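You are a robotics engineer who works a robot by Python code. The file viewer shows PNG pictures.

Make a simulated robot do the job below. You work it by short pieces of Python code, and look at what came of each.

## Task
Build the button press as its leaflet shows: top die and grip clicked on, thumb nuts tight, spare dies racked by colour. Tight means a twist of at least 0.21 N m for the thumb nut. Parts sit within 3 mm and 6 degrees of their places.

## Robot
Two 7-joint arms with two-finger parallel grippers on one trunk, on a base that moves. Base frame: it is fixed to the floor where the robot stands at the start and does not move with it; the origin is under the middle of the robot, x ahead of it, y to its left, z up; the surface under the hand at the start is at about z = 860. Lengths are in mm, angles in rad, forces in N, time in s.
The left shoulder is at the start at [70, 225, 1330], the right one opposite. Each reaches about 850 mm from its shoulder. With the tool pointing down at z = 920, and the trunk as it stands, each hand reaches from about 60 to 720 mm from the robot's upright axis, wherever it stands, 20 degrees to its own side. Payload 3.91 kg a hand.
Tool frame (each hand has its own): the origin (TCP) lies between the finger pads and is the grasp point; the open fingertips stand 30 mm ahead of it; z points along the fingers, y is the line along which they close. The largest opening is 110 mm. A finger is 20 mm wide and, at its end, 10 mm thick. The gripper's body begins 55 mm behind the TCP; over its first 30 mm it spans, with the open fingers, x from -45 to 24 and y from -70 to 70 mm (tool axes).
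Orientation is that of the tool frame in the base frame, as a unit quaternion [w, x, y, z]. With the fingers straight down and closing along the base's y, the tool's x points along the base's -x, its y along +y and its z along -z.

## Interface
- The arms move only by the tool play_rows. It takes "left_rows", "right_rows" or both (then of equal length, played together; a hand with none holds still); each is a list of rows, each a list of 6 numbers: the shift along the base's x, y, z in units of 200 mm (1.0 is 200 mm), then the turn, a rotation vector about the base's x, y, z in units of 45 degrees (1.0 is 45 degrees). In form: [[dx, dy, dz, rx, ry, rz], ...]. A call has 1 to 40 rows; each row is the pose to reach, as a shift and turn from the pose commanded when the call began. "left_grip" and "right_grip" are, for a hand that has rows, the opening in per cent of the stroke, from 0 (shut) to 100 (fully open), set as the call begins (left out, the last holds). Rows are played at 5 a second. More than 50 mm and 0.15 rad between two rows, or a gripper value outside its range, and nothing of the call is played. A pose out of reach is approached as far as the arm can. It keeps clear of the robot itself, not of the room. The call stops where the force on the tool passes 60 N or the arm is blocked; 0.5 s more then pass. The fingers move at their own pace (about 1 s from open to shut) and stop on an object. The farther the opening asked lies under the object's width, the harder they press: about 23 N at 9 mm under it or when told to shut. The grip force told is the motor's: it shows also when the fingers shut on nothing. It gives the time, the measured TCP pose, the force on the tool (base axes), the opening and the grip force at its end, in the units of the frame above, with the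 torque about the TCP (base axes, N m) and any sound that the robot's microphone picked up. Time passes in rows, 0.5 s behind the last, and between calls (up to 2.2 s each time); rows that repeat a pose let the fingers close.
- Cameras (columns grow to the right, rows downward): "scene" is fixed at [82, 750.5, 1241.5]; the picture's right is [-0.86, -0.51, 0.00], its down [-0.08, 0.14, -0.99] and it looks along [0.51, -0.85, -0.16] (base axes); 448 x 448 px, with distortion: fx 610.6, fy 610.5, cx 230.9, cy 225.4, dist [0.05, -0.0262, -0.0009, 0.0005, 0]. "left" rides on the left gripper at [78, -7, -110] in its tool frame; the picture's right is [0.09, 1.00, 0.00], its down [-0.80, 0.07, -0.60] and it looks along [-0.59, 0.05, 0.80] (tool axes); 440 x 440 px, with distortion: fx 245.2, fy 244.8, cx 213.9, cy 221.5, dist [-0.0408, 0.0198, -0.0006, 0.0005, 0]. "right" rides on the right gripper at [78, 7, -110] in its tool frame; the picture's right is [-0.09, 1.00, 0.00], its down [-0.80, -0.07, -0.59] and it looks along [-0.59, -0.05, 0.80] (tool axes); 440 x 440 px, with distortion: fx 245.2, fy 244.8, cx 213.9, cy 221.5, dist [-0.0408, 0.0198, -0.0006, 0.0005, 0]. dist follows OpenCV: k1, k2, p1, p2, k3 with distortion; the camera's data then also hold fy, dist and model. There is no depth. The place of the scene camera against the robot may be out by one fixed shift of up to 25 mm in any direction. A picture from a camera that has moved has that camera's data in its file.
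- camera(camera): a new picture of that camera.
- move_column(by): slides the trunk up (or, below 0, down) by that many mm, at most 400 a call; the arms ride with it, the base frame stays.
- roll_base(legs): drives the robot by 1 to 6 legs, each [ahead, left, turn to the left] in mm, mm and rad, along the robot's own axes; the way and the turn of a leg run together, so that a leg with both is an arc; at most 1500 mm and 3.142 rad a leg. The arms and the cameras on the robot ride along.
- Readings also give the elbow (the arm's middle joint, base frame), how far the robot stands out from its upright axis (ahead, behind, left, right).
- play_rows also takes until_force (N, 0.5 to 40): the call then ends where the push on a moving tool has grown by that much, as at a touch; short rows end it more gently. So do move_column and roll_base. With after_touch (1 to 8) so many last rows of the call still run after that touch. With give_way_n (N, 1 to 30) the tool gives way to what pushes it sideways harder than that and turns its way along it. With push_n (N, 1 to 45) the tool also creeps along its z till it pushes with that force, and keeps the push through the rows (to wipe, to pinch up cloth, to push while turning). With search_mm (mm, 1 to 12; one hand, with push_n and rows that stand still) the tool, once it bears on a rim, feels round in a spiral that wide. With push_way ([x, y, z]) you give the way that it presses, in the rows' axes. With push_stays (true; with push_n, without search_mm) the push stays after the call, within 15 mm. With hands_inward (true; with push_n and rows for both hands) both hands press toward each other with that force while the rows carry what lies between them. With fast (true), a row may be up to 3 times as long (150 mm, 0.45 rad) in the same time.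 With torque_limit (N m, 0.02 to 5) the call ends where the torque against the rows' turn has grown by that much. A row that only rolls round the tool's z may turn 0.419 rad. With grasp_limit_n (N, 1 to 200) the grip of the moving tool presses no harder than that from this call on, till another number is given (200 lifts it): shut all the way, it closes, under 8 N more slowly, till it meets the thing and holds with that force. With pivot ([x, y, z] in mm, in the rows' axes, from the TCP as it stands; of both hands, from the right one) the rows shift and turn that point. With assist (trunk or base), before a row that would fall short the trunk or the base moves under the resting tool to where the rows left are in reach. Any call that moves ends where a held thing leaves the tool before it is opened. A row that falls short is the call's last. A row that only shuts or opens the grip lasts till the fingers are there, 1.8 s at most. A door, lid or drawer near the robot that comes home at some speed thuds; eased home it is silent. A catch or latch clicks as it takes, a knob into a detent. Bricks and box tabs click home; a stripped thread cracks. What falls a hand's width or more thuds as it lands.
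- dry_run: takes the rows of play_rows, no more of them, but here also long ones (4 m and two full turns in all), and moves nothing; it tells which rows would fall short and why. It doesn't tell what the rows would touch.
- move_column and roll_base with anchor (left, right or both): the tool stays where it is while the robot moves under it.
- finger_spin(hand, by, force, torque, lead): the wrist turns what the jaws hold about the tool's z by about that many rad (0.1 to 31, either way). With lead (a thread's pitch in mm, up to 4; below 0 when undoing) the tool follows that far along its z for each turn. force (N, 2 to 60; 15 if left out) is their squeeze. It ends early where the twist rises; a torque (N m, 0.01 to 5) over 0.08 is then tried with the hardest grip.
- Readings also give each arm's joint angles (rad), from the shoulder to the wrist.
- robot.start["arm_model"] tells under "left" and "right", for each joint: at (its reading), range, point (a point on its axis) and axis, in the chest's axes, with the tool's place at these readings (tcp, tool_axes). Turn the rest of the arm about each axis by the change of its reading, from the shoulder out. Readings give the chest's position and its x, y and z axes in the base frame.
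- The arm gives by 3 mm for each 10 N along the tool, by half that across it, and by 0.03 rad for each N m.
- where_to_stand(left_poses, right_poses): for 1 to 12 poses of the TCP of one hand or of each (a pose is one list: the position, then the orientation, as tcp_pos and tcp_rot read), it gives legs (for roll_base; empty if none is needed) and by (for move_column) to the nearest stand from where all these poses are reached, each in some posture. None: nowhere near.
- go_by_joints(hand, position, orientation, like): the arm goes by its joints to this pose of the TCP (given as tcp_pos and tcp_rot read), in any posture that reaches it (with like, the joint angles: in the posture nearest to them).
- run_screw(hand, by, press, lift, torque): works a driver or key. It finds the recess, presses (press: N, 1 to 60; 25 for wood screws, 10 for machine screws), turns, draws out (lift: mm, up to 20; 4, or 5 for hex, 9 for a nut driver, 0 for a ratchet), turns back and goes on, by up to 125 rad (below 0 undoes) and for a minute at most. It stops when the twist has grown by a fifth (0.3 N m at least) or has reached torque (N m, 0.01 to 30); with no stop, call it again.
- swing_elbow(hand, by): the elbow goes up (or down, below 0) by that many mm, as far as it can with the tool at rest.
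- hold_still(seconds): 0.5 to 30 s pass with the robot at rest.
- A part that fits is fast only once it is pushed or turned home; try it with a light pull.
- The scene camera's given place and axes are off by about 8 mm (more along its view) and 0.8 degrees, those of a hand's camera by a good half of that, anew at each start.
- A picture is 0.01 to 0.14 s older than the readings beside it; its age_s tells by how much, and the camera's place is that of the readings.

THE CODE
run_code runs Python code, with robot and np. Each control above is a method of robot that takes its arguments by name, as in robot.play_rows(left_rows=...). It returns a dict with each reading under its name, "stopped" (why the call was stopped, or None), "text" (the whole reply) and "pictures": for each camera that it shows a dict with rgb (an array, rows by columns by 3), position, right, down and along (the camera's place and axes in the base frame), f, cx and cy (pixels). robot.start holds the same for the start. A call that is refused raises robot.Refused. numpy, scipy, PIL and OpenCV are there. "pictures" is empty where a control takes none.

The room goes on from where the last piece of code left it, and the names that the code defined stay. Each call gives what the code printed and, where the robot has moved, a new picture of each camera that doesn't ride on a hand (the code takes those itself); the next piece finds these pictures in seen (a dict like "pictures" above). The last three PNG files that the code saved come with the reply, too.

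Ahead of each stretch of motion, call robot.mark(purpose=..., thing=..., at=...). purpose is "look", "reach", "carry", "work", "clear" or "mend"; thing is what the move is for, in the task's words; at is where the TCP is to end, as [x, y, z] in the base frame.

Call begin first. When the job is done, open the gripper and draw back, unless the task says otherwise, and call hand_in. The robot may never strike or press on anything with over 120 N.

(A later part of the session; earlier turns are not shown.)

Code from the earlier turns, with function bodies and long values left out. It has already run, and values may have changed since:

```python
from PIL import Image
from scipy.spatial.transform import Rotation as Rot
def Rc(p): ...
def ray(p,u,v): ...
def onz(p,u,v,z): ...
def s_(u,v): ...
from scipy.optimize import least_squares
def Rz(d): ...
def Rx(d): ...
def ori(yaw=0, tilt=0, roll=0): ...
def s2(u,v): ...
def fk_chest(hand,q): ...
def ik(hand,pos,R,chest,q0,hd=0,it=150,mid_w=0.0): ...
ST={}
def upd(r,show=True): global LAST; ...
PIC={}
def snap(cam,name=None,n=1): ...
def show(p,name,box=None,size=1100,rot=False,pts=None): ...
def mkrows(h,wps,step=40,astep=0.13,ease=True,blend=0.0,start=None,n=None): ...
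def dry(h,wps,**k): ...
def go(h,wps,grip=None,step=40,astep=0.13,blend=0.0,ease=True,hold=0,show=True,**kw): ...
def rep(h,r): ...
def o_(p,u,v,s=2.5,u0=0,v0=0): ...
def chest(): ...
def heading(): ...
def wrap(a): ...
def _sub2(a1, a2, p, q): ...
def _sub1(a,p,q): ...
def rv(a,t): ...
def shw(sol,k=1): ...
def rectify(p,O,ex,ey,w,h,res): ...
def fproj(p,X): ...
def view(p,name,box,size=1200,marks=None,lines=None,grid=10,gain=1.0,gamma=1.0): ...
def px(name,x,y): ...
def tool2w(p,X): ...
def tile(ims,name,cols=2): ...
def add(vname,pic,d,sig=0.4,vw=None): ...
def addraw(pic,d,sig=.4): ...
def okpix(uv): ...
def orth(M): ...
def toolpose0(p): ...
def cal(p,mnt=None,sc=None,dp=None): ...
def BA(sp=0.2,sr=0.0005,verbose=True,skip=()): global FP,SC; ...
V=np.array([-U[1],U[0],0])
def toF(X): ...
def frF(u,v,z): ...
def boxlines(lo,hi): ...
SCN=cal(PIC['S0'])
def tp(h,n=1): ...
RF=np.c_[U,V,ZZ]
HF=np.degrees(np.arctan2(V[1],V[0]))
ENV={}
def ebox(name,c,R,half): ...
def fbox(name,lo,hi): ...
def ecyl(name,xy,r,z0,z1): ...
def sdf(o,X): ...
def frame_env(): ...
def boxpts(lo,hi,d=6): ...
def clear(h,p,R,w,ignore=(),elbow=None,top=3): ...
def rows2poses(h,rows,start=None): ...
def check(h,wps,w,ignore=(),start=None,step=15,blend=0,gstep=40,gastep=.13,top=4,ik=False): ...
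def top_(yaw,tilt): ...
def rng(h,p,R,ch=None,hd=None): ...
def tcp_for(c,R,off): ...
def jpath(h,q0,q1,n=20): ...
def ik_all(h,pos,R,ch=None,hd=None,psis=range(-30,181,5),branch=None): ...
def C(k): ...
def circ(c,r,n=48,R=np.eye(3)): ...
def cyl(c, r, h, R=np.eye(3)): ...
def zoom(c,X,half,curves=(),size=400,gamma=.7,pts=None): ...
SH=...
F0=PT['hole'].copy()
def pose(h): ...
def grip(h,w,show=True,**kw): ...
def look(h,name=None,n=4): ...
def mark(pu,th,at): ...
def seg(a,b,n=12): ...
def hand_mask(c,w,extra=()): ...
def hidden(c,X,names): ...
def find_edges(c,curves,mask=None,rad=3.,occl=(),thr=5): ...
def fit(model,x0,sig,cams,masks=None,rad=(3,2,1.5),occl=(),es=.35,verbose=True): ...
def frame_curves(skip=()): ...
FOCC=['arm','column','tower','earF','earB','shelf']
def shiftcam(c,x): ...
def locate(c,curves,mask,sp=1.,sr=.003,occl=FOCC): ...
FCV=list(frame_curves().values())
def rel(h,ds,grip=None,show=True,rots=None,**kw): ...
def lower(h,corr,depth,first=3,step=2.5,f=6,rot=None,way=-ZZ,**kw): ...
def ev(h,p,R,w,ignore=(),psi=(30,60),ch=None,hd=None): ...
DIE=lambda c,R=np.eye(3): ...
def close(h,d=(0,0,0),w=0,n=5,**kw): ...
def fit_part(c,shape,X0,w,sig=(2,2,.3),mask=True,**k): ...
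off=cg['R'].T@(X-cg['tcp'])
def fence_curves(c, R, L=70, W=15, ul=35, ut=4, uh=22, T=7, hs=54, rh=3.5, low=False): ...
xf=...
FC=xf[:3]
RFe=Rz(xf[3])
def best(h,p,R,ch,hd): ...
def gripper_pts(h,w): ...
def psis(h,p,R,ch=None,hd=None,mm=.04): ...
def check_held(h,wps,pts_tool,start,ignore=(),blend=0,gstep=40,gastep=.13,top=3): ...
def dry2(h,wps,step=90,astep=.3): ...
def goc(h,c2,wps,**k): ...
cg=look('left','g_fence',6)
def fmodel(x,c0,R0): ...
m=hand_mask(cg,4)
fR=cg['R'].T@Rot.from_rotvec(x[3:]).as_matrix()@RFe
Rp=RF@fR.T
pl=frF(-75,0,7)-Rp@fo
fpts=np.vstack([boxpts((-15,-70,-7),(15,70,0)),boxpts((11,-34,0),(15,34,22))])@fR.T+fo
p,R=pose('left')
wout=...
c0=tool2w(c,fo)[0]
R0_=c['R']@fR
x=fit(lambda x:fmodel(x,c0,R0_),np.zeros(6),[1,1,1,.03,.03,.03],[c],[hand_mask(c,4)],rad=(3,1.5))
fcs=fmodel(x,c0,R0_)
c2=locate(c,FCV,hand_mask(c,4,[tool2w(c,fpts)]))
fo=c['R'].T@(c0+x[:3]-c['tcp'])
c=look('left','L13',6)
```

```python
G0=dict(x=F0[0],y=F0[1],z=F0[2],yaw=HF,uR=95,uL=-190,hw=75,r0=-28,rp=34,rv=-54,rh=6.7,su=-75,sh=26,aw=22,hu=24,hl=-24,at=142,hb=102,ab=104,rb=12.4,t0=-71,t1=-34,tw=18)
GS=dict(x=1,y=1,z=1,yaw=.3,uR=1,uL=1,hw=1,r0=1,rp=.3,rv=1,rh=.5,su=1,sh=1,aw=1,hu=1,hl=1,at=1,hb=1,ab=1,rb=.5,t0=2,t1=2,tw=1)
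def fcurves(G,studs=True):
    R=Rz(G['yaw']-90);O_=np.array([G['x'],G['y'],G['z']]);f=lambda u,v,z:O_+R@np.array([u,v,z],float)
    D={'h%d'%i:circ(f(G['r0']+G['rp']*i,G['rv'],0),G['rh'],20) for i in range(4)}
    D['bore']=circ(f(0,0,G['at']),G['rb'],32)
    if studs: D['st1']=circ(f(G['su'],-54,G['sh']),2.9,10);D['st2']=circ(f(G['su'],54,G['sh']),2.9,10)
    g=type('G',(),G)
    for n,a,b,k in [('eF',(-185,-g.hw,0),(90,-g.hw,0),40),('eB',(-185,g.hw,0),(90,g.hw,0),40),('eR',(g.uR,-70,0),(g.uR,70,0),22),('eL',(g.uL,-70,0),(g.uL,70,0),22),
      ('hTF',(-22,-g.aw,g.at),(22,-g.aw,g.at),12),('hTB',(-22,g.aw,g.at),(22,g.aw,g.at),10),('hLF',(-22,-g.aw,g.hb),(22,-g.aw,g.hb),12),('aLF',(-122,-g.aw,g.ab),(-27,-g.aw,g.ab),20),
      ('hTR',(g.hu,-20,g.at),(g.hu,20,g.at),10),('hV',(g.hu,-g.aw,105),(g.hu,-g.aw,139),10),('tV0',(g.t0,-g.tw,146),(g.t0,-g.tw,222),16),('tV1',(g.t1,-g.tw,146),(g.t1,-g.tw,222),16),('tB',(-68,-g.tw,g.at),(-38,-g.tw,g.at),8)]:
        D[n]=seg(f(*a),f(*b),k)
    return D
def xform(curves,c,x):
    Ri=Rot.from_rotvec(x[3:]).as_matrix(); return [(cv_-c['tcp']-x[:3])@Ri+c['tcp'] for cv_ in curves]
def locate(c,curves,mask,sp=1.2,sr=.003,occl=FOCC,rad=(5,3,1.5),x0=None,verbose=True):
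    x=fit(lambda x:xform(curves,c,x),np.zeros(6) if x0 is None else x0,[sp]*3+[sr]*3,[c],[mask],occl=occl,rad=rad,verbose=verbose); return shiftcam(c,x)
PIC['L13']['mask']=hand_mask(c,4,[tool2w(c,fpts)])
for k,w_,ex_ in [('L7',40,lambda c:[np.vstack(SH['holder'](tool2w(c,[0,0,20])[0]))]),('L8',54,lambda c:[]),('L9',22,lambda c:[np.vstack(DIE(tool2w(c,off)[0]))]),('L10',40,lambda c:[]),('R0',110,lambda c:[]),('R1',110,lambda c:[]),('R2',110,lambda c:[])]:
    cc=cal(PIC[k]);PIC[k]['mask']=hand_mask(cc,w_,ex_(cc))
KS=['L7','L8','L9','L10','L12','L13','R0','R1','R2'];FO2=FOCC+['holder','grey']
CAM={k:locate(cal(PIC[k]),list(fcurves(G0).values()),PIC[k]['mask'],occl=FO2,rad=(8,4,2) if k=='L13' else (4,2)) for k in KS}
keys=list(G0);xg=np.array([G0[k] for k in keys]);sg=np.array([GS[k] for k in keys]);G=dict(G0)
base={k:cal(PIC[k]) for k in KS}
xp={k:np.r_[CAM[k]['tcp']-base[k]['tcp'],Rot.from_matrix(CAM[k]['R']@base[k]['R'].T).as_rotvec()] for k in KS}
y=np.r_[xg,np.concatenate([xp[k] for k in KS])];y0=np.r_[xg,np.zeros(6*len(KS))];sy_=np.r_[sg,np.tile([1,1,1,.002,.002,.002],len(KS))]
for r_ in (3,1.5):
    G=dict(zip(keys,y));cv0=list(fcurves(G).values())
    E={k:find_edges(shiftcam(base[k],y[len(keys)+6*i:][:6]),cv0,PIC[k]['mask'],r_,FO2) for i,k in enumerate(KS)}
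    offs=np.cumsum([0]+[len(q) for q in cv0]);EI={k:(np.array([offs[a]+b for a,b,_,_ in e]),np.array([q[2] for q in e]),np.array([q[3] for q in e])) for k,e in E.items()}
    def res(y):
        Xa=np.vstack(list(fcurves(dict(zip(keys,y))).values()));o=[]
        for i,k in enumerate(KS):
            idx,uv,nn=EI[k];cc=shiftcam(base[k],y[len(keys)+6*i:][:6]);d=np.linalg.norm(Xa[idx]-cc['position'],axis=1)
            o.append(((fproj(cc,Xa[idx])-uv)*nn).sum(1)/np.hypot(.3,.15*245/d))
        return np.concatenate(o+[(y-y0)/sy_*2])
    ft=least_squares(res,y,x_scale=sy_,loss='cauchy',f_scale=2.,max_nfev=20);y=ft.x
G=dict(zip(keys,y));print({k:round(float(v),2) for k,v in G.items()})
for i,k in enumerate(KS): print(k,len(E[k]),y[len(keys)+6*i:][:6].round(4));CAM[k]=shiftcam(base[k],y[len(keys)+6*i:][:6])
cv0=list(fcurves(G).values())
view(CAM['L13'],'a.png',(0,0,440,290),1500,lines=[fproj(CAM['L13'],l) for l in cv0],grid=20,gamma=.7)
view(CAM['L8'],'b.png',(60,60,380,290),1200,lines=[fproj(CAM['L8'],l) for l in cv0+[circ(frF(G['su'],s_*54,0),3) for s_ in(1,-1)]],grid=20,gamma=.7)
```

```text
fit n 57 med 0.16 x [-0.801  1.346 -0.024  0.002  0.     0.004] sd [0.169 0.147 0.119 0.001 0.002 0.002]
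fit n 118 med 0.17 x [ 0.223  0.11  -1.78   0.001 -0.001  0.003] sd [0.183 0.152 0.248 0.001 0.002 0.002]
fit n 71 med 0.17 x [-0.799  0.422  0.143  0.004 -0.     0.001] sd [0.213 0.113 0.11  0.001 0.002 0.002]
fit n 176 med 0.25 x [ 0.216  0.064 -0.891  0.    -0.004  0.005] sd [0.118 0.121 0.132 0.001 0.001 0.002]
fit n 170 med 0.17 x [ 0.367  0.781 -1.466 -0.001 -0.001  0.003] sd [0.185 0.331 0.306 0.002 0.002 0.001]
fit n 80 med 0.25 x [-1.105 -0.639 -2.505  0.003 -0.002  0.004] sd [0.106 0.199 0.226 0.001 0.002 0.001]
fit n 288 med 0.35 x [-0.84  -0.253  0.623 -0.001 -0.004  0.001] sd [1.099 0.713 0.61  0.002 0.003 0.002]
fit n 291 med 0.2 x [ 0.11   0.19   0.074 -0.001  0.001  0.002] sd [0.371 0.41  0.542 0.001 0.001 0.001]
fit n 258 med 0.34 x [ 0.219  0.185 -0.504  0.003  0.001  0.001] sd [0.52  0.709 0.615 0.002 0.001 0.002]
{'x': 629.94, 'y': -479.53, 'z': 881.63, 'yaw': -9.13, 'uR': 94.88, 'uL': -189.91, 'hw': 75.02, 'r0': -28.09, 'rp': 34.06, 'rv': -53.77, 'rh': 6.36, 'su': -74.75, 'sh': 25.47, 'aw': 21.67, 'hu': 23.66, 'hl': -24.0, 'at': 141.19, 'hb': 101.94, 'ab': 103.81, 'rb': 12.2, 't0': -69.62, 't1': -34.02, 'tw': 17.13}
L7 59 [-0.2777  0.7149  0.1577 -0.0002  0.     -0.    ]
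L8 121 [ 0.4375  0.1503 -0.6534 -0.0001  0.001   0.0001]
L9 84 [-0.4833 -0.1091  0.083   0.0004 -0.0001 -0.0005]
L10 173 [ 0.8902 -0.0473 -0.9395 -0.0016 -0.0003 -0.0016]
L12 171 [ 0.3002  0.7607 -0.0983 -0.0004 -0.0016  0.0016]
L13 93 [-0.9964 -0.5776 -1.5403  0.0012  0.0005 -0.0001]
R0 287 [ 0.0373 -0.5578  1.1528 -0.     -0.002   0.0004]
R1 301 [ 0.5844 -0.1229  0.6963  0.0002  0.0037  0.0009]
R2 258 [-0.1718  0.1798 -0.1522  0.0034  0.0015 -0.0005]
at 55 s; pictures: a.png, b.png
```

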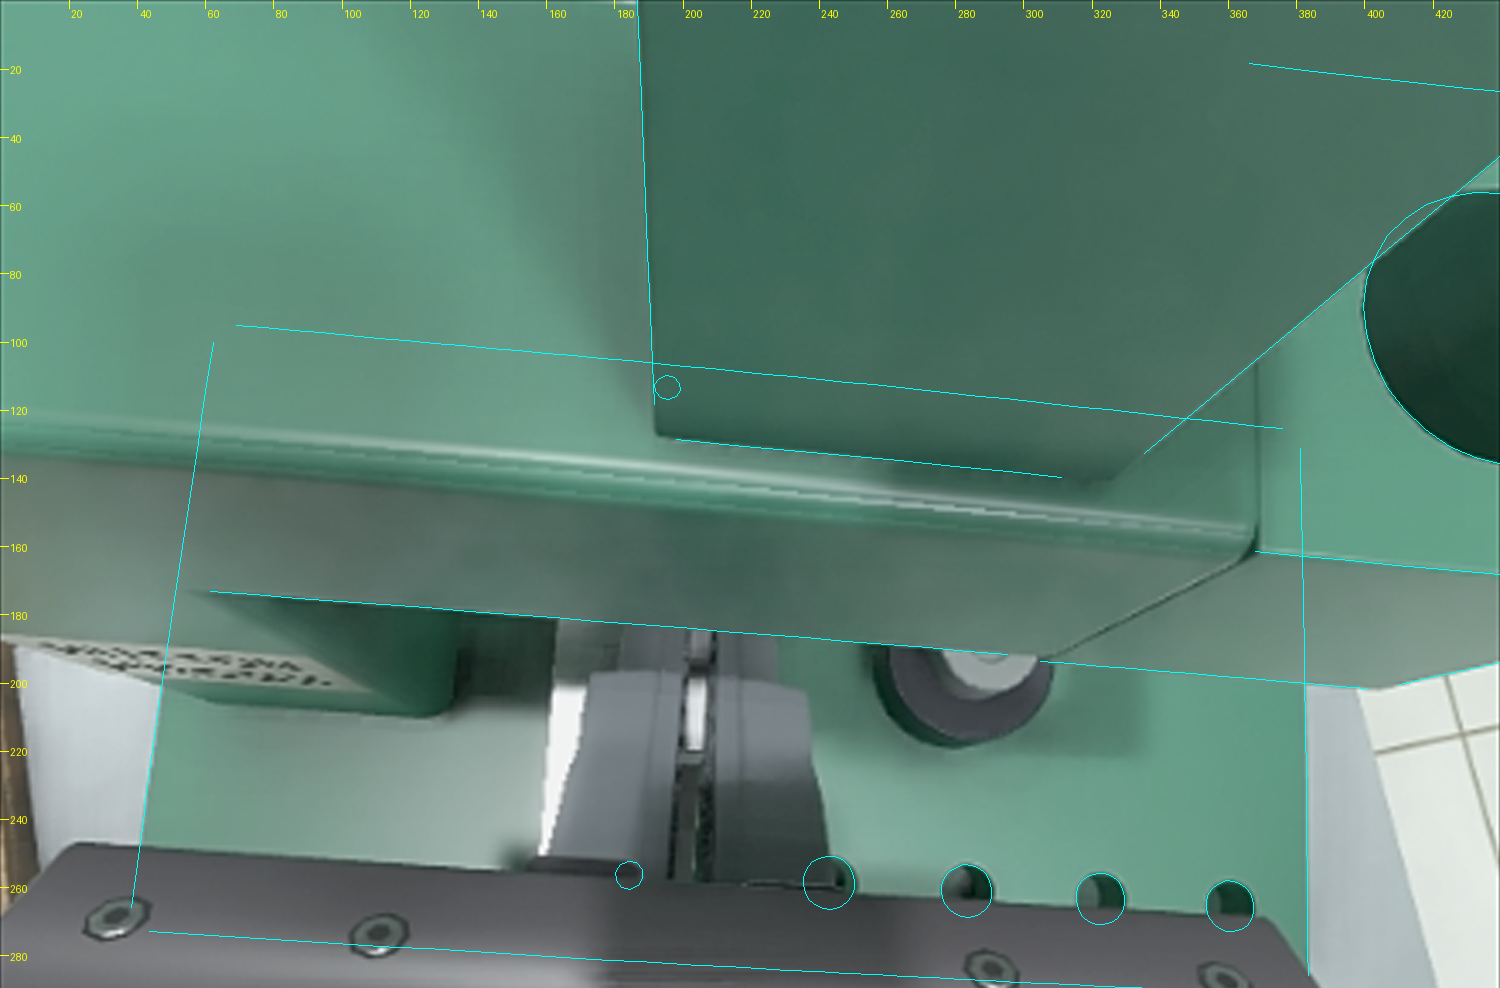

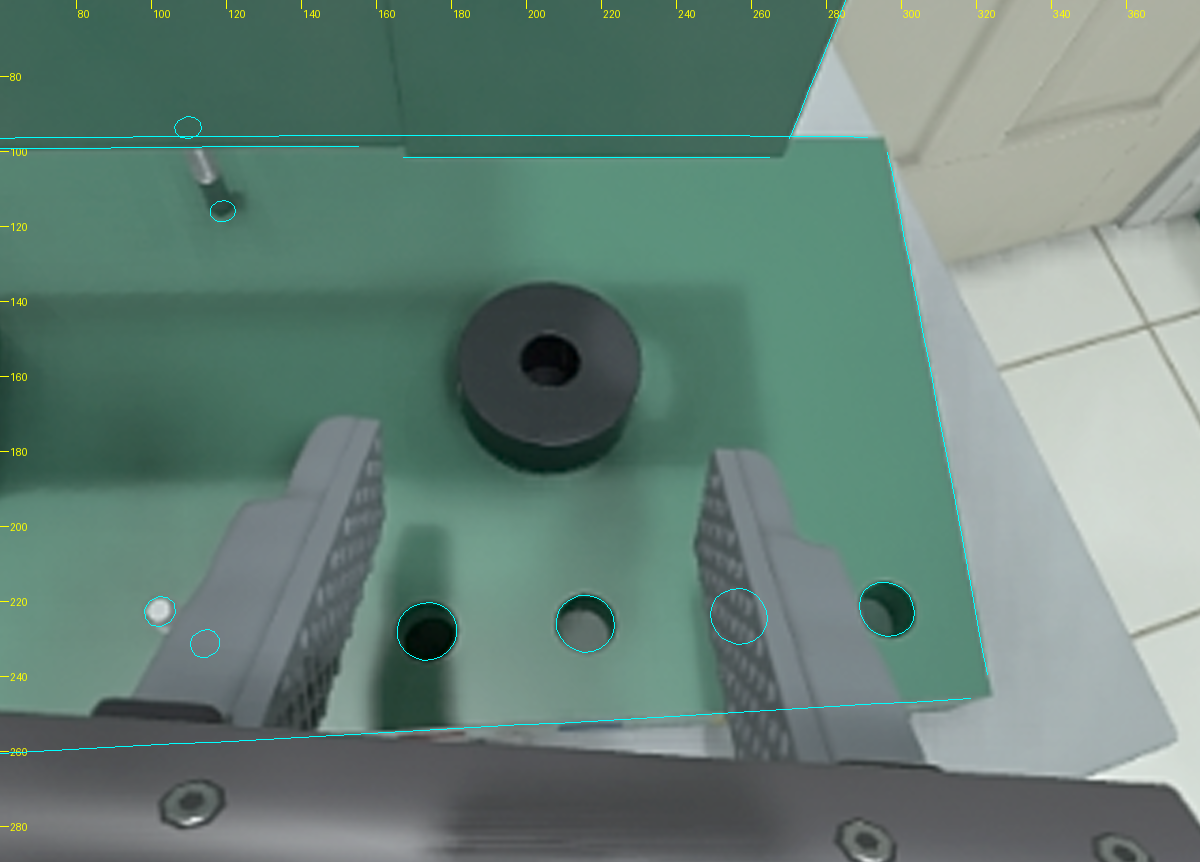

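```python
F0=np.array([G['x'],G['y'],G['z']]);HF=G['yaw'];RF=Rz(HF-90);U,V=RF[:,0].copy(),RF[:,1].copy();SU=G['su']
def frame_env():
    fbox('base',(-190,-75,-20),(95,75,0));fbox('column',(-180,-22,0),(-128,22,141.5));fbox('arm',(-180,-22,102),(24,22,141.5))
    fbox('tower',(-70,-17.2,141.5),(-34,17.2,197));fbox('earF',(-70,-17.2,197),(-34,-7,229));fbox('earB',(-70,7,197),(-34,17.2,229));fbox('shelf',(-66,-30,229),(-38,-7,238))
    for n,v in(('st1',-54),('st2',54)): ecyl(n,frF(SU,v,0),3,F0[2],F0[2]+25.5)
    ecyl('st3',frF(-52,-18.5,0),3,F0[2]+238,F0[2]+256)
frame_env();ecyl('holder',F0,20,F0[2],F0[2]+16);ecyl('grey',F0,11,F0[2]+16,F0[2]+28)
FD=fcurves(G);FCV=list(FD.values())
c2=CAM['L13'];cF=tool2w(c2,fo)[0];RR=c2['R']@fR
H=[toF(cF+RR@[0,s_*54,-7]) for s_ in(-1,1)];print(H)
rot=Rot.from_matrix(RF@RR.T).as_rotvec();print('rot',rot)
Rn=Rot.from_rotvec(rot).as_matrix()@c2['R'];tgt=frF(SU,0,7)-Rn@fo;d=tgt-c2['tcp'];print(d)
lower('left',[d[0],d[1],0],-d[2]+2,first=2,step=2.2,f=5,rot=rot)
c=look('left','L14',4);c2=locate(c,FCV,hand_mask(c,4,[tool2w(c,fpts)]),occl=FO2);cF=tool2w(c2,fo)[0];RR=c2['R']@fR
print([toF(cF+RR@[0,s_*54,-7]).round(1) for s_ in(-1,1)])
sc=cal(snap('scene',None,6));zoom(sc,frF(SU,0,15),80,[],800,gamma=.6).save('a.png')
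view(c2,'b.png',(0,100,440,290),1200,lines=[fproj(c2,l) for l in FCV+fence_curves(cF,RR,*xf[4:9])],grid=20,gamma=.7)
```

```text
[array([-76.56440553, -51.70073814,  31.48531866]), array([-76.70824971,  56.29893082,  31.71073437])]
rot [ 0.0010319   0.00194855 -0.00133115]
[ -2.50416173  -1.49641578 -31.53960523]
t=58.4 stop=stopped in row 13 (left hand): the force on the tool changed by as much as was asked; the commanded pose now lies on the row's line, as far along as the tool got left p=[ 606.26019542 -414.69133203  933.05155389] z=[ 0.67  -0.107 -0.735] x=[ 0.726 -0.117  0.678] F=[1.3, 1.7, -2.2] M=[0.05, 0.01, -0.01] w=3.6 gf=22.9 q=[0.71, 0.33, -1.53, 1.77, 0.07, -1.33, -1.8]
  >> left joints allow a turn about the tool's z of: [3.316, -3.316]
  >> stopped in row 13 (left hand): the force on the tool changed by as much as was asked; the commanded pose now lies on the row's line, as far along as the tool got
fit n 86 med 0.13 x [ 0.538  0.748 -1.082  0.001 -0.003  0.   ] sd [0.095 0.109 0.155 0.001 0.002 0.001]
[array([-73.6, -54.8,  11.6]), array([-73.6,  53.2,  11.8])]
at 58 s; pictures: scene, a.png, b.png
```

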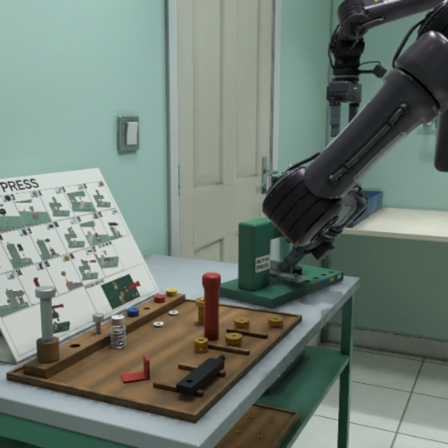

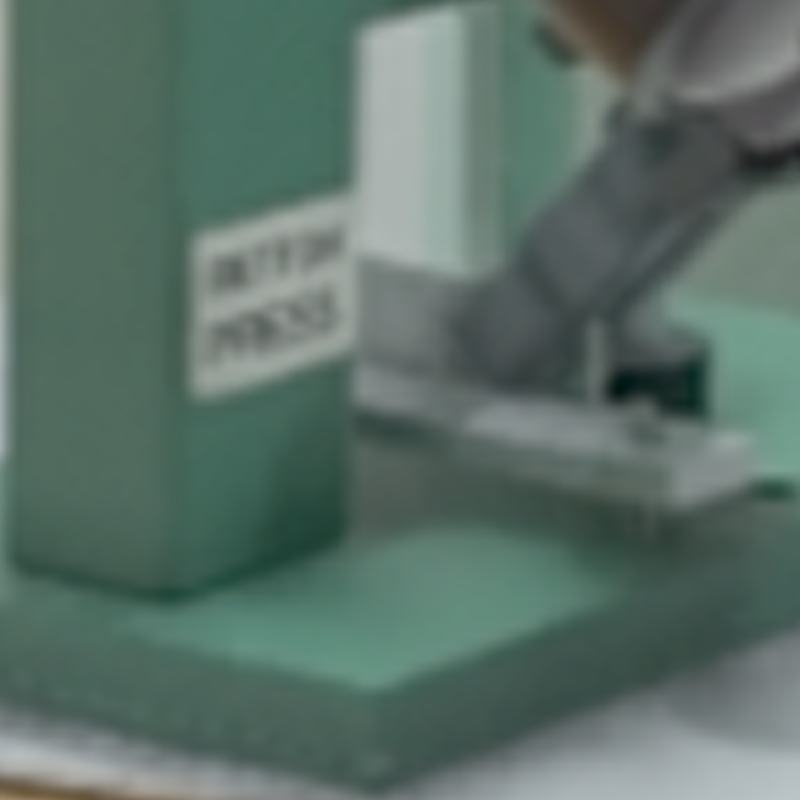

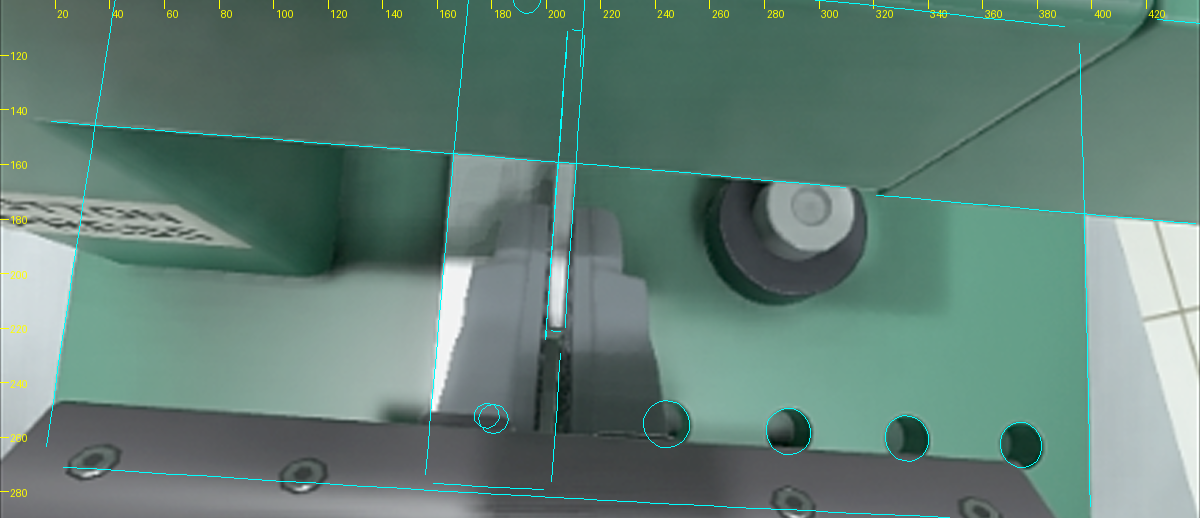

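```python
lower('left',-1.0*U+.6*V,13.5,first=1,step=2.2,f=7)
c=look('left','L15',4);c2=locate(c,FCV,hand_mask(c,4,[tool2w(c,fpts)]),occl=FO2);cF=tool2w(c2,fo)[0];RR=c2['R']@fR
print([toF(cF+RR@[0,s_*54,-7]).round(1) for s_ in(-1,1)])
sc=cal(snap('scene',None,6));zoom(sc,frF(SU,0,15),80,[],700,gamma=.6).save('a.png')
view(c2,'b.png',(0,80,440,290),1200,lines=[fproj(c2,l) for l in FCV+fence_curves(cF,RR,*xf[4:9])],grid=20,gamma=.7)
```

```text
t=60.3 stop=None left p=[ 606.14258871 -412.89142944  920.94113823] z=[ 0.671 -0.108 -0.734] x=[ 0.725 -0.115  0.679] F=[2.1, 0.1, 3.5] M=[0.06, 0.09, -0.04] w=3.6 gf=22.9 q=[0.72, 0.33, -1.56, 1.74, 0.09, -1.3, -1.78]
  >> left joints allow a turn about the tool's z of: [3.316, -3.142]
fit n 79 med 0.11 x [ 0.357 -0.949  0.411  0.    -0.001 -0.002] sd [0.111 0.233 0.127 0.002 0.002 0.001]
[array([-73.8, -54.7,   0.6]), array([-73.7,  53.3,   0.9])]
at 60 s; pictures: scene, a.png, b.png
```

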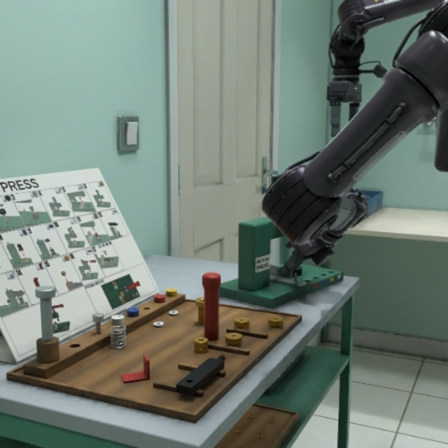

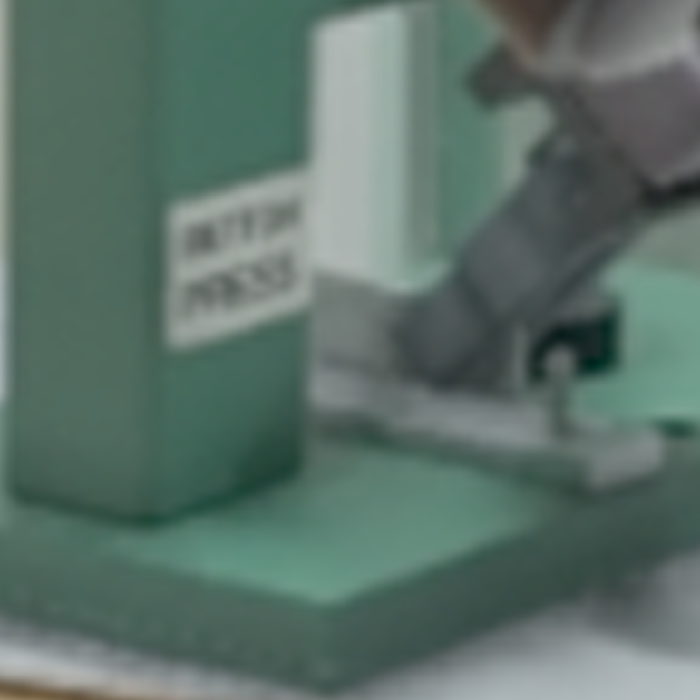

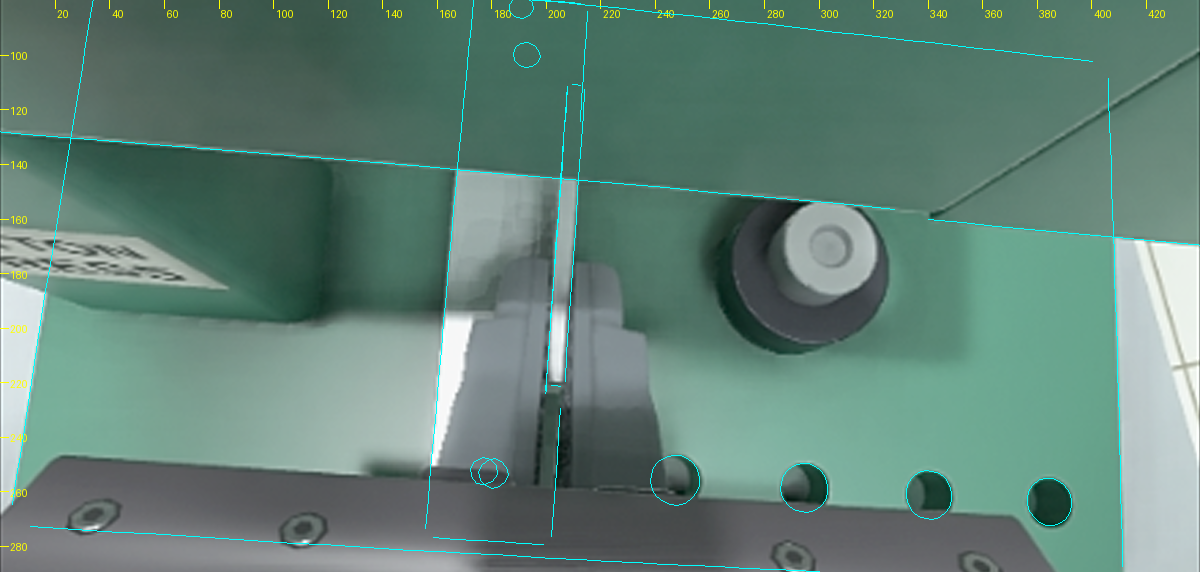

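```python
fbox('fence',(SU-15,-70,0),(SU+15,70,7));fbox('fenceup',(SU+11,-34,7),(SU+15,34,29))
def corner_off(t,ahead=2.,up=3.5):
    """tool point of a part's top centre that lies 'ahead' of and 'up' over the fingers' lowest edge (camera on top)"""
    t=np.radians(t);return np.array([-10,0,30.])+ahead*np.array([np.cos(t),0,np.sin(t)])+up*np.array([np.sin(t),0,-np.cos(t)])
for h in['left','right']:
  for t,roll in[(15,0),(20,0),(25,0),(32,180)]:
    s=''
    for yaw in([126,136,146,156,171] if h=='right' else [171,186,196,206]):
        R=ori(yaw,t,roll);o=corner_off(t)*([-1,1,1] if roll==0 else 1);p=tcp_for(frF(SU,54,30),R,o);p2=tcp_for(frF(SU,54,11),R,o)
        cl=min(clear(h,p,R,18,['fence','st2','base'])[0],clear(h,p2,R,24,['fence','st2','base'])[0])
        s+=f' | {yaw}: {psis(h,p2,R)} {cl}'
    print(h,t,roll,s)
```

```text
left 15 0  | 171: [] (2.7, 'finger', 'fenceup') | 186: [] (-1.3, 'body', 'arm') | 196: [] (-2.9, 'body', 'arm') | 206: [] (-7.0, 'body', 'arm')
left 20 0  | 171: [] (3.2, 'finger', 'fenceup') | 186: [] (6.9, 'body', 'arm') | 196: [] (4.8, 'body', 'arm') | 206: [] (-0.6, 'body', 'arm')
left 25 0  | 171: [] (3.9, 'finger', 'fenceup') | 186: [] (7.6, 'finger', 'fenceup') | 196: [] (10.8, 'finger', 'fenceup') | 206: [] (5.9, 'body', 'arm')
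left 32 180  | 171: [] (5.1, 'finger', 'fenceup') | 186: [] (8.7, 'finger', 'fenceup') | 196: [] (11.8, 'finger', 'fenceup') | 206: [] (12.2, 'finger', 'fenceup')
right 15 0  | 126: [-20, -10, 100, 110, 120, 130, 140] (-12.9, 'body', 'arm') | 136: [-10, 110, 120, 130, 140] (-6.8, 'body', 'arm') | 146: [-10, 110, 120, 130, 140, 150] (-2.8, 'body', 'arm') | 156: [-10, 120, 130, 140, 150] (-1.4, 'finger', 'fenceup') | 171: [-10, 140, 150] (2.7, 'finger', 'fenceup')
right 20 0  | 126: [-20, 100, 110, 120, 130, 140] (-7.3, 'body', 'arm') | 136: [-20, 110, 120, 130, 140] (-1.0, 'finger', 'fenceup') | 146: [-10, 130, 140, 150] (-1.9, 'finger', 'fenceup') | 156: [-10, 150] (-1.0, 'finger', 'fenceup') | 171: [-10] (3.2, 'finger', 'fenceup')
right 25 0  | 126: [-20, 110, 120, 130, 140] (-1.6, 'body', 'arm') | 136: [-20, 130, 140] (-0.8, 'finger', 'fenceup') | 146: [-20, 150] (-1.8, 'finger', 'fenceup') | 156: [] (-0.4, 'finger', 'fenceup') | 171: [-10] (3.9, 'finger', 'fenceup')
right 32 180  | 126: [140] (0.1, 'finger', 'fenceup') | 136: [150] (-0.7, 'finger', 'fenceup') | 146: [] (-1.3, 'finger', 'fenceup') | 156: [] (0.8, 'finger', 'fenceup') | 171: [] (5.1, 'finger', 'fenceup')
at 60 s; pictures: none, as the robot has not moved
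```

```python
R1c=cal(PIC['R1']);R2c=cal(PIC['R2']);R0c=cal(PIC['R0']);L1c=cal(PIC['L1'])
print('wall foot',[onz(*o_(R1c,u,v),0).round() for u,v in[(200,480),(500,425),(553,412),(137,483)]])
print('wall foot L',[onz(*o_(L1c,u,v),0).round() for u,v in[(570,388),(830,380)]])
print('table edge',[onz(*o_(R1c,u,v),861).round() for u,v in[(499,97),(553,390),(600,645),(880,3)]])
print('table back-left',onz(*o_(L1c,562,640),861).round())
o,r=ray(SCN,*s_(372,627)[1:]);print('table back right',(o+r*(861-o[2])/r[2]).round())
o,r=ray(SCN,*s_(670,425)[1:]);print('handle',[(o+r*(x-o[0])/r[0]).round() for x in(1080,1120,1160)])
o,r=ray(SCN,*s_(1099,585)[1:]);print('other table',[(o+r*(z-o[2])/r[2]).round() for z in(750,800,860)])
o,r=ray(SCN,*s_(950,850)[1:]);print('far wall',(o+r*(0-o[2])/r[2]).round())
cr=look('right','R3',4);view(cr,'a.png',(0,0,440,290),1100,grid=40)
def floorview(c,name):
    im=rectify(c,np.array([1400,-200,0.]),np.array([0,-1,0.]),np.array([-1,0,0.]),1600,1400,.5);return Image.fromarray(im)
floorview(cr,0).save('b.png')
```

```text
wall foot [array([ 1206., -1498.,     0.]), array([1133., -733.,    0.]), array([1112., -607.,    0.]), array([ 1199., -1662.,     0.])]
wall foot L [array([1006.,  333.,    0.]), array([929., 949.,   0.])]
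table edge [array([ 522., -620.,  861.]), array([ 714., -601.,  861.]), array([1003., -572.,  861.]), array([ 499., -396.,  861.])]
table back-left [1003.  275.  861.]
table back right [1076. -528.  861.]
handle [array([ 1080., -1267.,  1028.]), array([ 1120., -1348.,  1020.]), array([ 1160., -1428.,  1012.])]
other table [array([  547., -1791.,   750.]), array([  498., -1528.,   800.]), array([  439., -1212.,   860.])]
far wall [  940. -2418.     0.]
at 60 s; pictures: a.png, b.png
```

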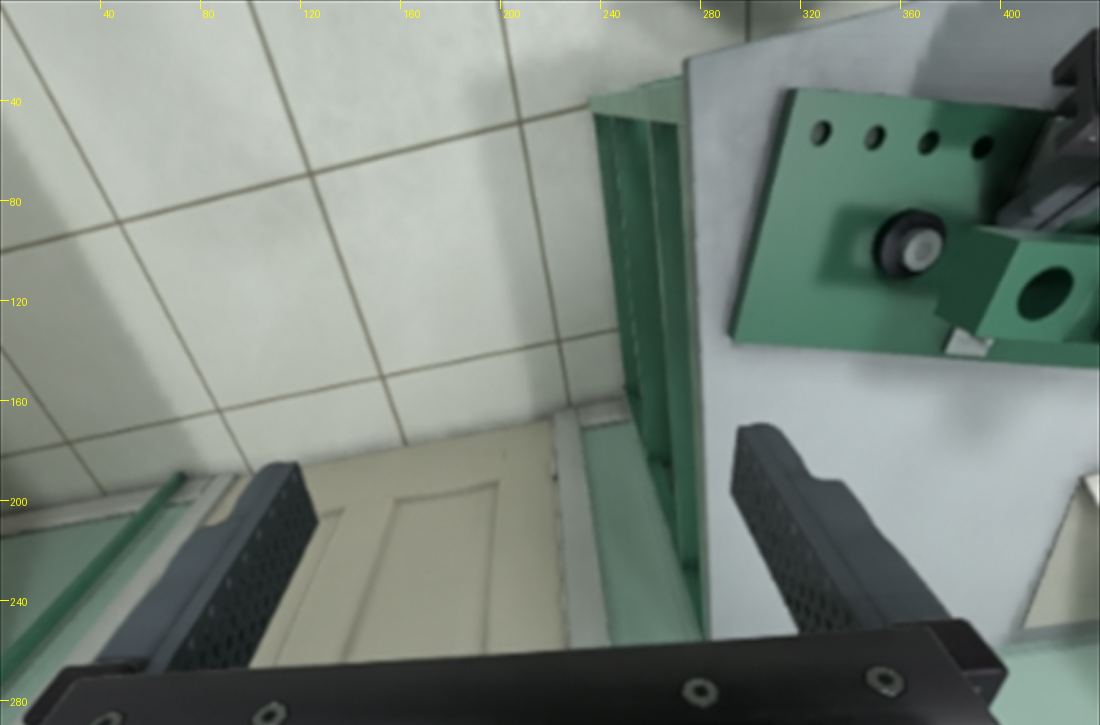

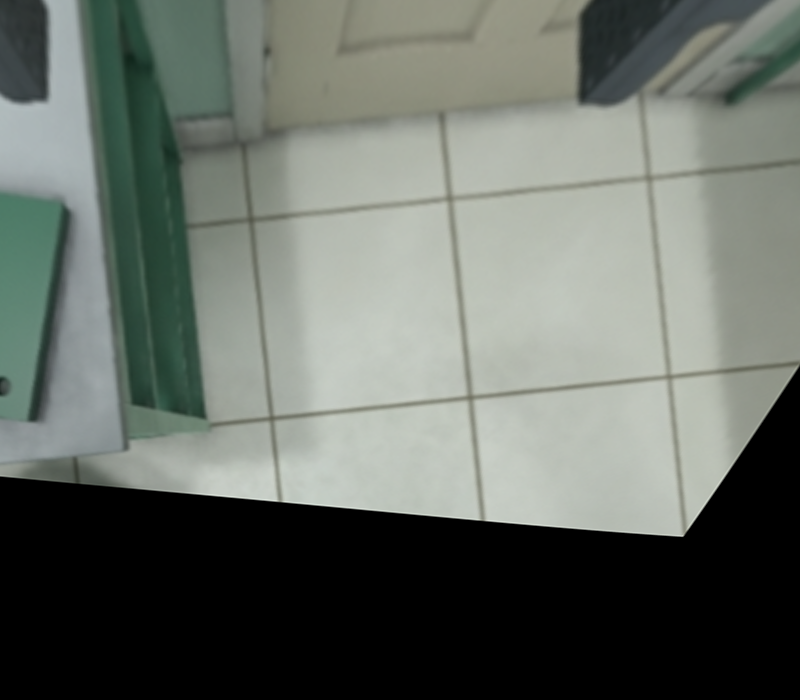

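```python
def table_gap(x,y): # distance of base centre from the bench's front edge
    a=np.array([429,207.]);b=np.array([521,-620.]);d=(b-a)/np.linalg.norm(b-a);return float((a-[x,y])@np.array([-d[1],d[0]]))
def okpsi(h,p,R,ch,hd,mm=.08):
    out=[]
    for x in ik_all(h,p,R,ch,hd,range(0,131,10),'A'):
        if x[2]<mm: continue
        W=p-190*R[:,2];Xw=W+np.linspace(0,1,15)[:,None]*(x[3]-W)
        if min(sdf(ENV[n],Xw).min() for n in['tower','shelf','column','arm','leaflet','st3','grip','earB'])>58: out.append(x[0])
    return out
def sh(l): return f'{l[0]}-{l[-1]}({len(l)})' if l else '-'
for hd in [-35,-50,-65]:
  for y in [-120,-230,-340]:
    x=200
    while table_gap(x,y)<345: x-=5
    for z in [1330,1430]:
        s=[sh(okpsi('left',tcp_for(frF(SU,54,25),top_(a,34),[0,0,20]),top_(a,34),(x,y,z),hd)) for a in[160,171,190,216]]
        s2_=[sh(okpsi('left',tcp_for(frF(SU,-54,25),top_(a,34),[0,0,20]),top_(a,34),(x,y,z),hd)) for a in[-54,-9,15]]
        print(hd,(x,y,z),s,s2_)
```

```text
-35 (115, -120, 1330) ['-', '-', '-', '-'] ['10-130(13)', '30-130(11)', '-']
-35 (115, -120, 1430) ['-', '-', '-', '-'] ['10-130(13)', '0-130(14)', '0-130(11)']
-35 (130, -230, 1330) ['-', '-', '-', '-'] ['10-120(12)', '110-130(3)', '30-60(4)']
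-35 (130, -230, 1430) ['-', '-', '-', '-'] ['20-120(11)', '10-130(13)', '20-130(8)']
-35 (140, -340, 1330) ['-', '-', '-', '-'] ['0-110(12)', '0-130(6)', '20-70(6)']
-35 (140, -340, 1430) ['-', '-', '-', '130-130(1)'] ['20-120(11)', '10-130(13)', '50-130(5)']
-50 (115, -120, 1330) ['-', '-', '-', '-'] ['10-120(12)', '110-130(3)', '30-50(3)']
-50 (115, -120, 1430) ['-', '-', '-', '-'] ['20-130(12)', '10-130(13)', '0-130(11)']
-50 (130, -230, 1330) ['-', '-', '-', '130-130(1)'] ['10-110(11)', '120-130(2)', '20-60(5)']
-50 (130, -230, 1430) ['-', '-', '-', '-'] ['20-120(11)', '10-130(13)', '120-130(2)']
-50 (140, -340, 1330) ['-', '-', '130-130(1)', '130-130(1)'] ['0-80(9)', '0-130(6)', '20-80(7)']
-50 (140, -340, 1430) ['-', '-', '-', '100-110(2)'] ['30-130(11)', '10-130(13)', '60-130(3)']
-65 (115, -120, 1330) ['-', '-', '-', '130-130(1)'] ['10-110(11)', '120-130(2)', '30-50(3)']
-65 (115, -120, 1430) ['-', '-', '-', '-'] ['20-120(11)', '10-130(13)', '120-130(2)']
-65 (130, -230, 1330) ['-', '-', '130-130(1)', '130-130(1)'] ['10-120(10)', '130-130(1)', '20-70(6)']
-65 (130, -230, 1430) ['-', '-', '-', '100-100(1)'] ['20-130(12)', '10-130(13)', '120-130(2)']
-65 (140, -340, 1330) ['-', '-', '130-130(1)', '-'] ['40-50(2)', '40-120(7)', '-']
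-65 (140, -340, 1430) ['-', '-', '130-130(1)', '100-110(2)'] ['50-70(3)', '10-130(13)', '0-130(10)']
at 60 s; pictures: none, as the robot has not moved
```

```python
for hd in [-50,-65,-85]:
  for y in [-150,-260,-370]:
    x=200
    while table_gap(x,y)<345: x-=5
    for z in [1250,1380]:
        s=[sh(okpsi('left',tcp_for(frF(SU,54,25),ori(a,t),[0,0,20]),ori(a,t),(x,y,z),hd)) for a,t in[(171,20),(190,22),(160,28),(171,28),(190,28),(216,30)]]
        print(hd,(x,y,z),s)
print()
for st,hd in [((550,-930),96),((480,-935),80),((400,-930),65),((300,-880),50),((230,-790),35)]:
    for z in [1330,1430]:
      for roll,t in[(180,34),(0,28)]:
        s=[sh(okpsi('right',tcp_for(frF(SU,54,25),ori(a,t,roll),[0,0,20]),ori(a,t,roll),st+(z,),hd)) for a in[140,160,171,190,216]]
        s2_=[sh(okpsi('left',tcp_for(frF(SU,-54,25),ori(a,t,roll),[0,0,20]),ori(a,t,roll),st+(z,),hd)) for a in[-54,-9,15]]
        print(st,hd,z,roll,s,s2_)
```

```text
-50 (120, -150, 1250) ['-', '-', '-', '-', '-', '110-130(3)']
-50 (120, -150, 1380) ['-', '-', '-', '-', '-', '-']
-50 (130, -260, 1250) ['130-130(1)', '120-130(2)', '-', '-', '130-130(1)', '110-120(2)']
-50 (130, -260, 1380) ['120-130(2)', '110-130(3)', '-', '-', '130-130(1)', '100-130(4)']
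-50 (145, -370, 1250) ['-', '120-120(1)', '-', '130-130(1)', '120-120(1)', '110-110(1)']
-50 (145, -370, 1380) ['120-130(2)', '110-130(3)', '130-130(1)', '130-130(1)', '120-130(2)', '100-130(4)']
-65 (120, -150, 1250) ['130-130(1)', '120-130(2)', '-', '-', '130-130(1)', '100-120(3)']
-65 (120, -150, 1380) ['130-130(1)', '120-130(2)', '-', '-', '-', '100-130(4)']
-65 (130, -260, 1250) ['-', '-', '-', '-', '120-120(1)', '100-110(2)']
-65 (130, -260, 1380) ['120-130(2)', '110-130(3)', '-', '130-130(1)', '120-130(2)', '100-130(4)']
-65 (145, -370, 1250) ['-', '-', '-', '-', '-', '-']
-65 (145, -370, 1380) ['110-130(3)', '110-130(3)', '130-130(1)', '130-130(1)', '120-130(2)', '100-120(3)']
-85 (120, -150, 1250) ['-', '-', '-', '-', '-', '-']
-85 (120, -150, 1380) ['120-130(2)', '110-130(3)', '-', '-', '120-130(2)', '100-130(4)']
-85 (130, -260, 1250) ['-', '-', '-', '-', '-', '-']
-85 (130, -260, 1380) ['120-120(1)', '110-110(1)', '130-130(1)', '130-130(1)', '120-130(2)', '100-110(2)']
-85 (145, -370, 1250) ['-', '-', '-', '-', '-', '-']
-85 (145, -370, 1380) ['-', '-', '-', '-', '-', '-']

(550, -930) 96 1330 180 ['20-120(11)', '50-120(8)', '60-120(7)', '90-130(5)', '-'] ['-', '10-130(8)', '20-130(12)']
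(550, -930) 96 1330 0 ['40-120(9)', '60-120(7)', '70-130(7)', '80-130(6)', '110-130(3)'] ['-', '20-130(11)', '0-130(14)']
(550, -930) 96 1430 180 ['30-130(11)', '0-130(9)', '80-130(6)', '110-130(3)', '-'] ['-', '130-130(1)', '0-130(11)']
(550, -930) 96 1430 0 ['0-130(14)', '0-130(14)', '30-130(11)', '60-130(8)', '110-130(3)'] ['-', '130-130(1)', '0-130(14)']
(480, -935) 80 1330 180 ['20-130(12)', '60-130(8)', '80-130(6)', '120-130(2)', '-'] ['-', '50-130(9)', '10-130(13)']
(480, -935) 80 1330 0 ['40-130(10)', '60-130(8)', '70-130(7)', '100-130(4)', '-'] ['-', '50-130(9)', '0-130(14)']
(480, -935) 80 1430 180 ['0-130(11)', '0-130(10)', '10-130(10)', '-', '-'] ['-', '0-130(11)', '0-130(11)']
(480, -935) 80 1430 0 ['0-130(14)', '0-130(14)', '0-130(14)', '-', '-'] ['-', '0-130(14)', '0-130(14)']
(400, -930) 65 1330 180 ['40-130(10)', '100-130(4)', '-', '-', '-'] ['-', '30-130(11)', '10-130(13)']
(400, -930) 65 1330 0 ['0-130(14)', '70-130(7)', '130-130(1)', '-', '-'] ['130-130(1)', '40-130(10)', '0-130(14)']
(400, -930) 65 1430 180 ['0-130(10)', '-', '-', '-', '-'] ['-', '0-130(10)', '30-130(11)']
(400, -930) 65 1430 0 ['0-130(14)', '-', '-', '-', '-'] ['-', '0-130(14)', '0-130(14)']
(300, -880) 50 1330 180 ['50-130(5)', '-', '-', '-', '-'] ['110-130(3)', '10-130(13)', '10-130(13)']
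(300, -880) 50 1330 0 ['50-130(9)', '-', '-', '-', '-'] ['90-130(5)', '0-130(13)', '0-130(14)']
(300, -880) 50 1430 180 ['-', '-', '-', '-', '-'] ['-', '0-130(11)', '20-130(12)']
(300, -880) 50 1430 0 ['-', '-', '-', '-', '-'] ['130-130(1)', '0-130(14)', '0-130(14)']
(230, -790) 35 1330 180 ['-', '-', '-', '-', '-'] ['70-130(7)', '0-120(13)', '10-130(13)']
(230, -790) 35 1330 0 ['-', '-', '-', '-', '-'] ['70-130(7)', '0-130(14)', '0-130(14)']
(230, -790) 35 1430 180 ['-', '-', '-', '-', '-'] ['0-130(10)', '30-130(11)', '20-120(11)']
(230, -790) 35 1430 0 ['-', '-', '-', '-', '-'] ['0-130(14)', '0-130(14)', '0-130(14)']
at 60 s; pictures: none, as the robot has not moved
```

```python
def scan(h,p,R,ch,hd,mm=.05,ps=range(-30,211,10)):
    out=[]
    for x in ik_all(h,p,R,ch,hd,ps):
        if x[2]<mm: continue
        W=p-190*R[:,2];Xw=W+np.linspace(0,1,15)[:,None]*(x[3]-W)
        d=min(sdf(ENV[n],Xw).min() for n in['tower','shelf','column','arm','leaflet','st3','earB'])-48
        out.append(f"{x[0]}{'A' if x[1][1]<np.pi/2 else 'B'}:{x[2]:.2f}/{d:.0f}")
    return out
ch=chest()
for dy,dx in [(0,0),(0,20),(-100,25),(120,0)]:
  for dz in[-100,0,100]:
    for yaw,t in[(168,17),(168,21)]:
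        R=ori(yaw,t);o=corner_off(t)*[-1,1,1];p=tcp_for(frF(SU,54,15),R,o)
        print(dx,dy,dz,yaw,t,scan('right',p,R,ch+[dx,dy,dz],0))
```

```text
0 0 -100 168 17 ['140A:0.14/9', '150A:0.19/14']
0 0 -100 168 21 ['150A:0.12/11']
0 0 0 168 17 ['-10A:0.07/-50', '140A:0.11/9', '150A:0.20/17']
0 0 0 168 21 ['-10A:0.05/-41']
0 0 100 168 17 []
0 0 100 168 21 []
20 0 -100 168 17 ['130A:0.09/14', '140A:0.29/17', '150A:0.14/19']
20 0 -100 168 21 ['140A:0.13/19', '150A:0.18/23']
20 0 0 168 17 ['130A:0.15/17', '140A:0.33/21', '150A:0.11/24']
20 0 0 168 21 ['140A:0.08/18', '150A:0.18/27']
20 0 100 168 17 []
20 0 100 168 21 []
25 -100 -100 168 17 ['140A:0.14/14', '150A:0.24/18']
25 -100 -100 168 21 []
25 -100 0 168 17 ['-10A:0.05/-32', '150A:0.15/17']
25 -100 0 168 21 []
25 -100 100 168 17 []
25 -100 100 168 21 []
0 120 -100 168 17 ['140A:0.17/7', '150A:0.10/12', '210A:0.06/7']
0 120 -100 168 21 ['150A:0.19/12']
0 120 0 168 17 ['130A:0.06/8', '140A:0.23/13', '150A:0.13/18', '210A:0.11/12']
0 120 0 168 21 ['150A:0.11/14', '200A:0.11/13']
0 120 100 168 17 []
0 120 100 168 21 []
at 60 s; pictures: none, as the robot has not moved
```

```python
def armpts(h,q,ch=None,hd=None):
    ch=chest() if ch is None else np.array(ch,float);hd=heading() if hd is None else hd
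    p,R,pts,axs=fk_chest(h,q);return ch+pts@Rz(hd).T,axs@Rz(hd).T
def armclear(h,q,ch=None,hd=None,names=None):
    P_,A_=armpts(h,q,ch,hd);out=[]
    parts={'j6':(seg(P_[5]-A_[5]*14,P_[5]+A_[5]*14,5),38),'link':(seg(P_[5],P_[4],6),36),'j5':(seg(P_[4]-A_[4]*14,P_[4]+A_[4]*14,5),42),'fore':(seg(P_[4],P_[3],25),44),'elbow':(P_[3:4],65),'upper':(seg(P_[3],P_[1],12),50)}
    for k,(X,r_) in parts.items():
        for n,o in ENV.items():
            if names is None or n in names: out.append((round(float(sdf(o,X).min()-r_)),k,n))
    return min(out)
for dx in[20,30]:
  for dz in[-60,0]:
    for yaw,t in[(171,18),(163,19),(180,19),(171,23)]:
        R=ori(yaw,t);o=corner_off(t)*[-1,1,1];p=tcp_for(frF(SU,54,15),R,o);chh=ch+[dx,0,dz]
        print(dx,dz,yaw,t,clear('right',p,R,22,['fence','st2','base'],top=2),[(x[0],round(x[2],2),armclear('right',x[1],chh,0)[:2]) for x in ik_all('right',p,R,chh,0,range(110,171,10))])
R=ori(171,18);p=tcp_for(frF(SU,54,15),R,corner_off(18)*[-1,1,1]);shw(ik_all('right',p,R,ch+[30,0,0],0,range(110,171,10)))
# silhouette check of the arm radii
q=np.array(ST['left_joint angles']);P_,A_=armpts('left',q);sc=cal(snap('scene',None,4))
ls=[fproj(sc,circ(X,r_,24,Rc(sc))) for X,r_ in[(P_[5],38),(P_[4],42),((P_[4]+P_[3])/2,44),(P_[3],65)]]
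view(sc,'a.png',(220,90,448,320),1000,lines=ls,gamma=.6,grid=0)
```

```text
20 -60 171 18 [(3.0, 'finger', 'fenceup'), (7.9, 'body', 'arm')] [(130, 0.07, (52, 'j6')), (140, 0.26, (49, 'j5')), (150, 0.14, (34, 'j5'))]
20 -60 163 19 [(0.9, 'finger', 'fenceup'), (7.1, 'body', 'arm')] [(130, 0.12, (55, 'j6')), (140, 0.33, (46, 'j5')), (150, 0.12, (32, 'j5'))]
20 -60 180 19 [(5.1, 'finger', 'fenceup'), (6.8, 'body', 'arm')] [(140, 0.11, (49, 'fore')), (150, 0.19, (44, 'j5'))]
20 -60 171 23 [(3.6, 'finger', 'fenceup'), (16.5, 'body', 'arm')] [(150, 0.24, (48, 'fore'))]
20 0 171 18 [(3.0, 'finger', 'fenceup'), (7.9, 'body', 'arm')] [(130, 0.08, (51, 'j6')), (140, 0.26, (53, 'j6')), (150, 0.13, (39, 'j5'))]
20 0 163 19 [(0.9, 'finger', 'fenceup'), (7.1, 'body', 'arm')] [(130, 0.13, (54, 'j6')), (140, 0.33, (52, 'j5')), (150, 0.11, (37, 'j5'))]
20 0 180 19 [(5.1, 'finger', 'fenceup'), (6.8, 'body', 'arm')] [(140, 0.06, (52, 'fore')), (150, 0.21, (52, 'fore'))]
20 0 171 23 [(3.6, 'finger', 'fenceup'), (16.5, 'body', 'arm')] []
30 -60 171 18 [(3.0, 'finger', 'fenceup'), (7.9, 'body', 'arm')] [(130, 0.12, (53, 'j6')), (140, 0.32, (47, 'j5')), (150, 0.12, (34, 'j5'))]
30 -60 163 19 [(0.9, 'finger', 'fenceup'), (7.1, 'body', 'arm')] [(120, 0.02, (54, 'j6')), (130, 0.17, (56, 'j6')), (140, 0.31, (45, 'j5')), (150, 0.1, (33, 'j5'))]
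30 -60 180 19 [(5.1, 'finger', 'fenceup'), (6.8, 'body', 'arm')] [(130, 0.01, (55, 'fore')), (140, 0.18, (53, 'fore')), (150, 0.16, (41, 'j5'))]
30 -60 171 23 [(3.6, 'finger', 'fenceup'), (16.5, 'body', 'arm')] [(140, 0.09, (56, 'fore')), (150, 0.18, (49, 'j5'))]
30 0 171 18 [(3.0, 'finger', 'fenceup'), (7.9, 'body', 'arm')] [(120, 0.02, (51, 'j6')), (130, 0.15, (52, 'j6')), (140, 0.33, (52, 'j5')), (150, 0.1, (38, 'j5'))]
30 0 163 19 [(0.9, 'finger', 'fenceup'), (7.1, 'body', 'arm')] [(120, 0.05, (54, 'j6')), (130, 0.2, (55, 'j6')), (140, 0.31, (50, 'j5')), (150, 0.08, (37, 'j5'))]
30 0 180 19 [(5.1, 'finger', 'fenceup'), (6.8, 'body', 'arm')] [(130, 0.02, (54, 'j6')), (140, 0.19, (55, 'j6')), (150, 0.16, (47, 'j5'))]
30 0 171 23 [(3.6, 'finger', 'fenceup'), (16.5, 'body', 'arm')] [(150, 0.22, (57, 'fore'))]
120 [ 1.37  0.1  -1.81  0.82 -1.45  0.27 -0.7 ] 0.02 [ 550. -579. 1268.]
130 [ 1.47  0.09 -2.02  0.9  -1.31  0.46 -0.59] 0.15 [ 555. -577. 1291.]
140 [ 1.57  0.06 -2.24  0.99 -1.12  0.63 -0.44] 0.33 [ 557. -571. 1318.]
150 [ 1.67  0.01 -2.46  1.09 -0.85  0.77 -0.23] 0.1 [ 557. -559. 1346.]
at 60 s; pictures: a.png
```

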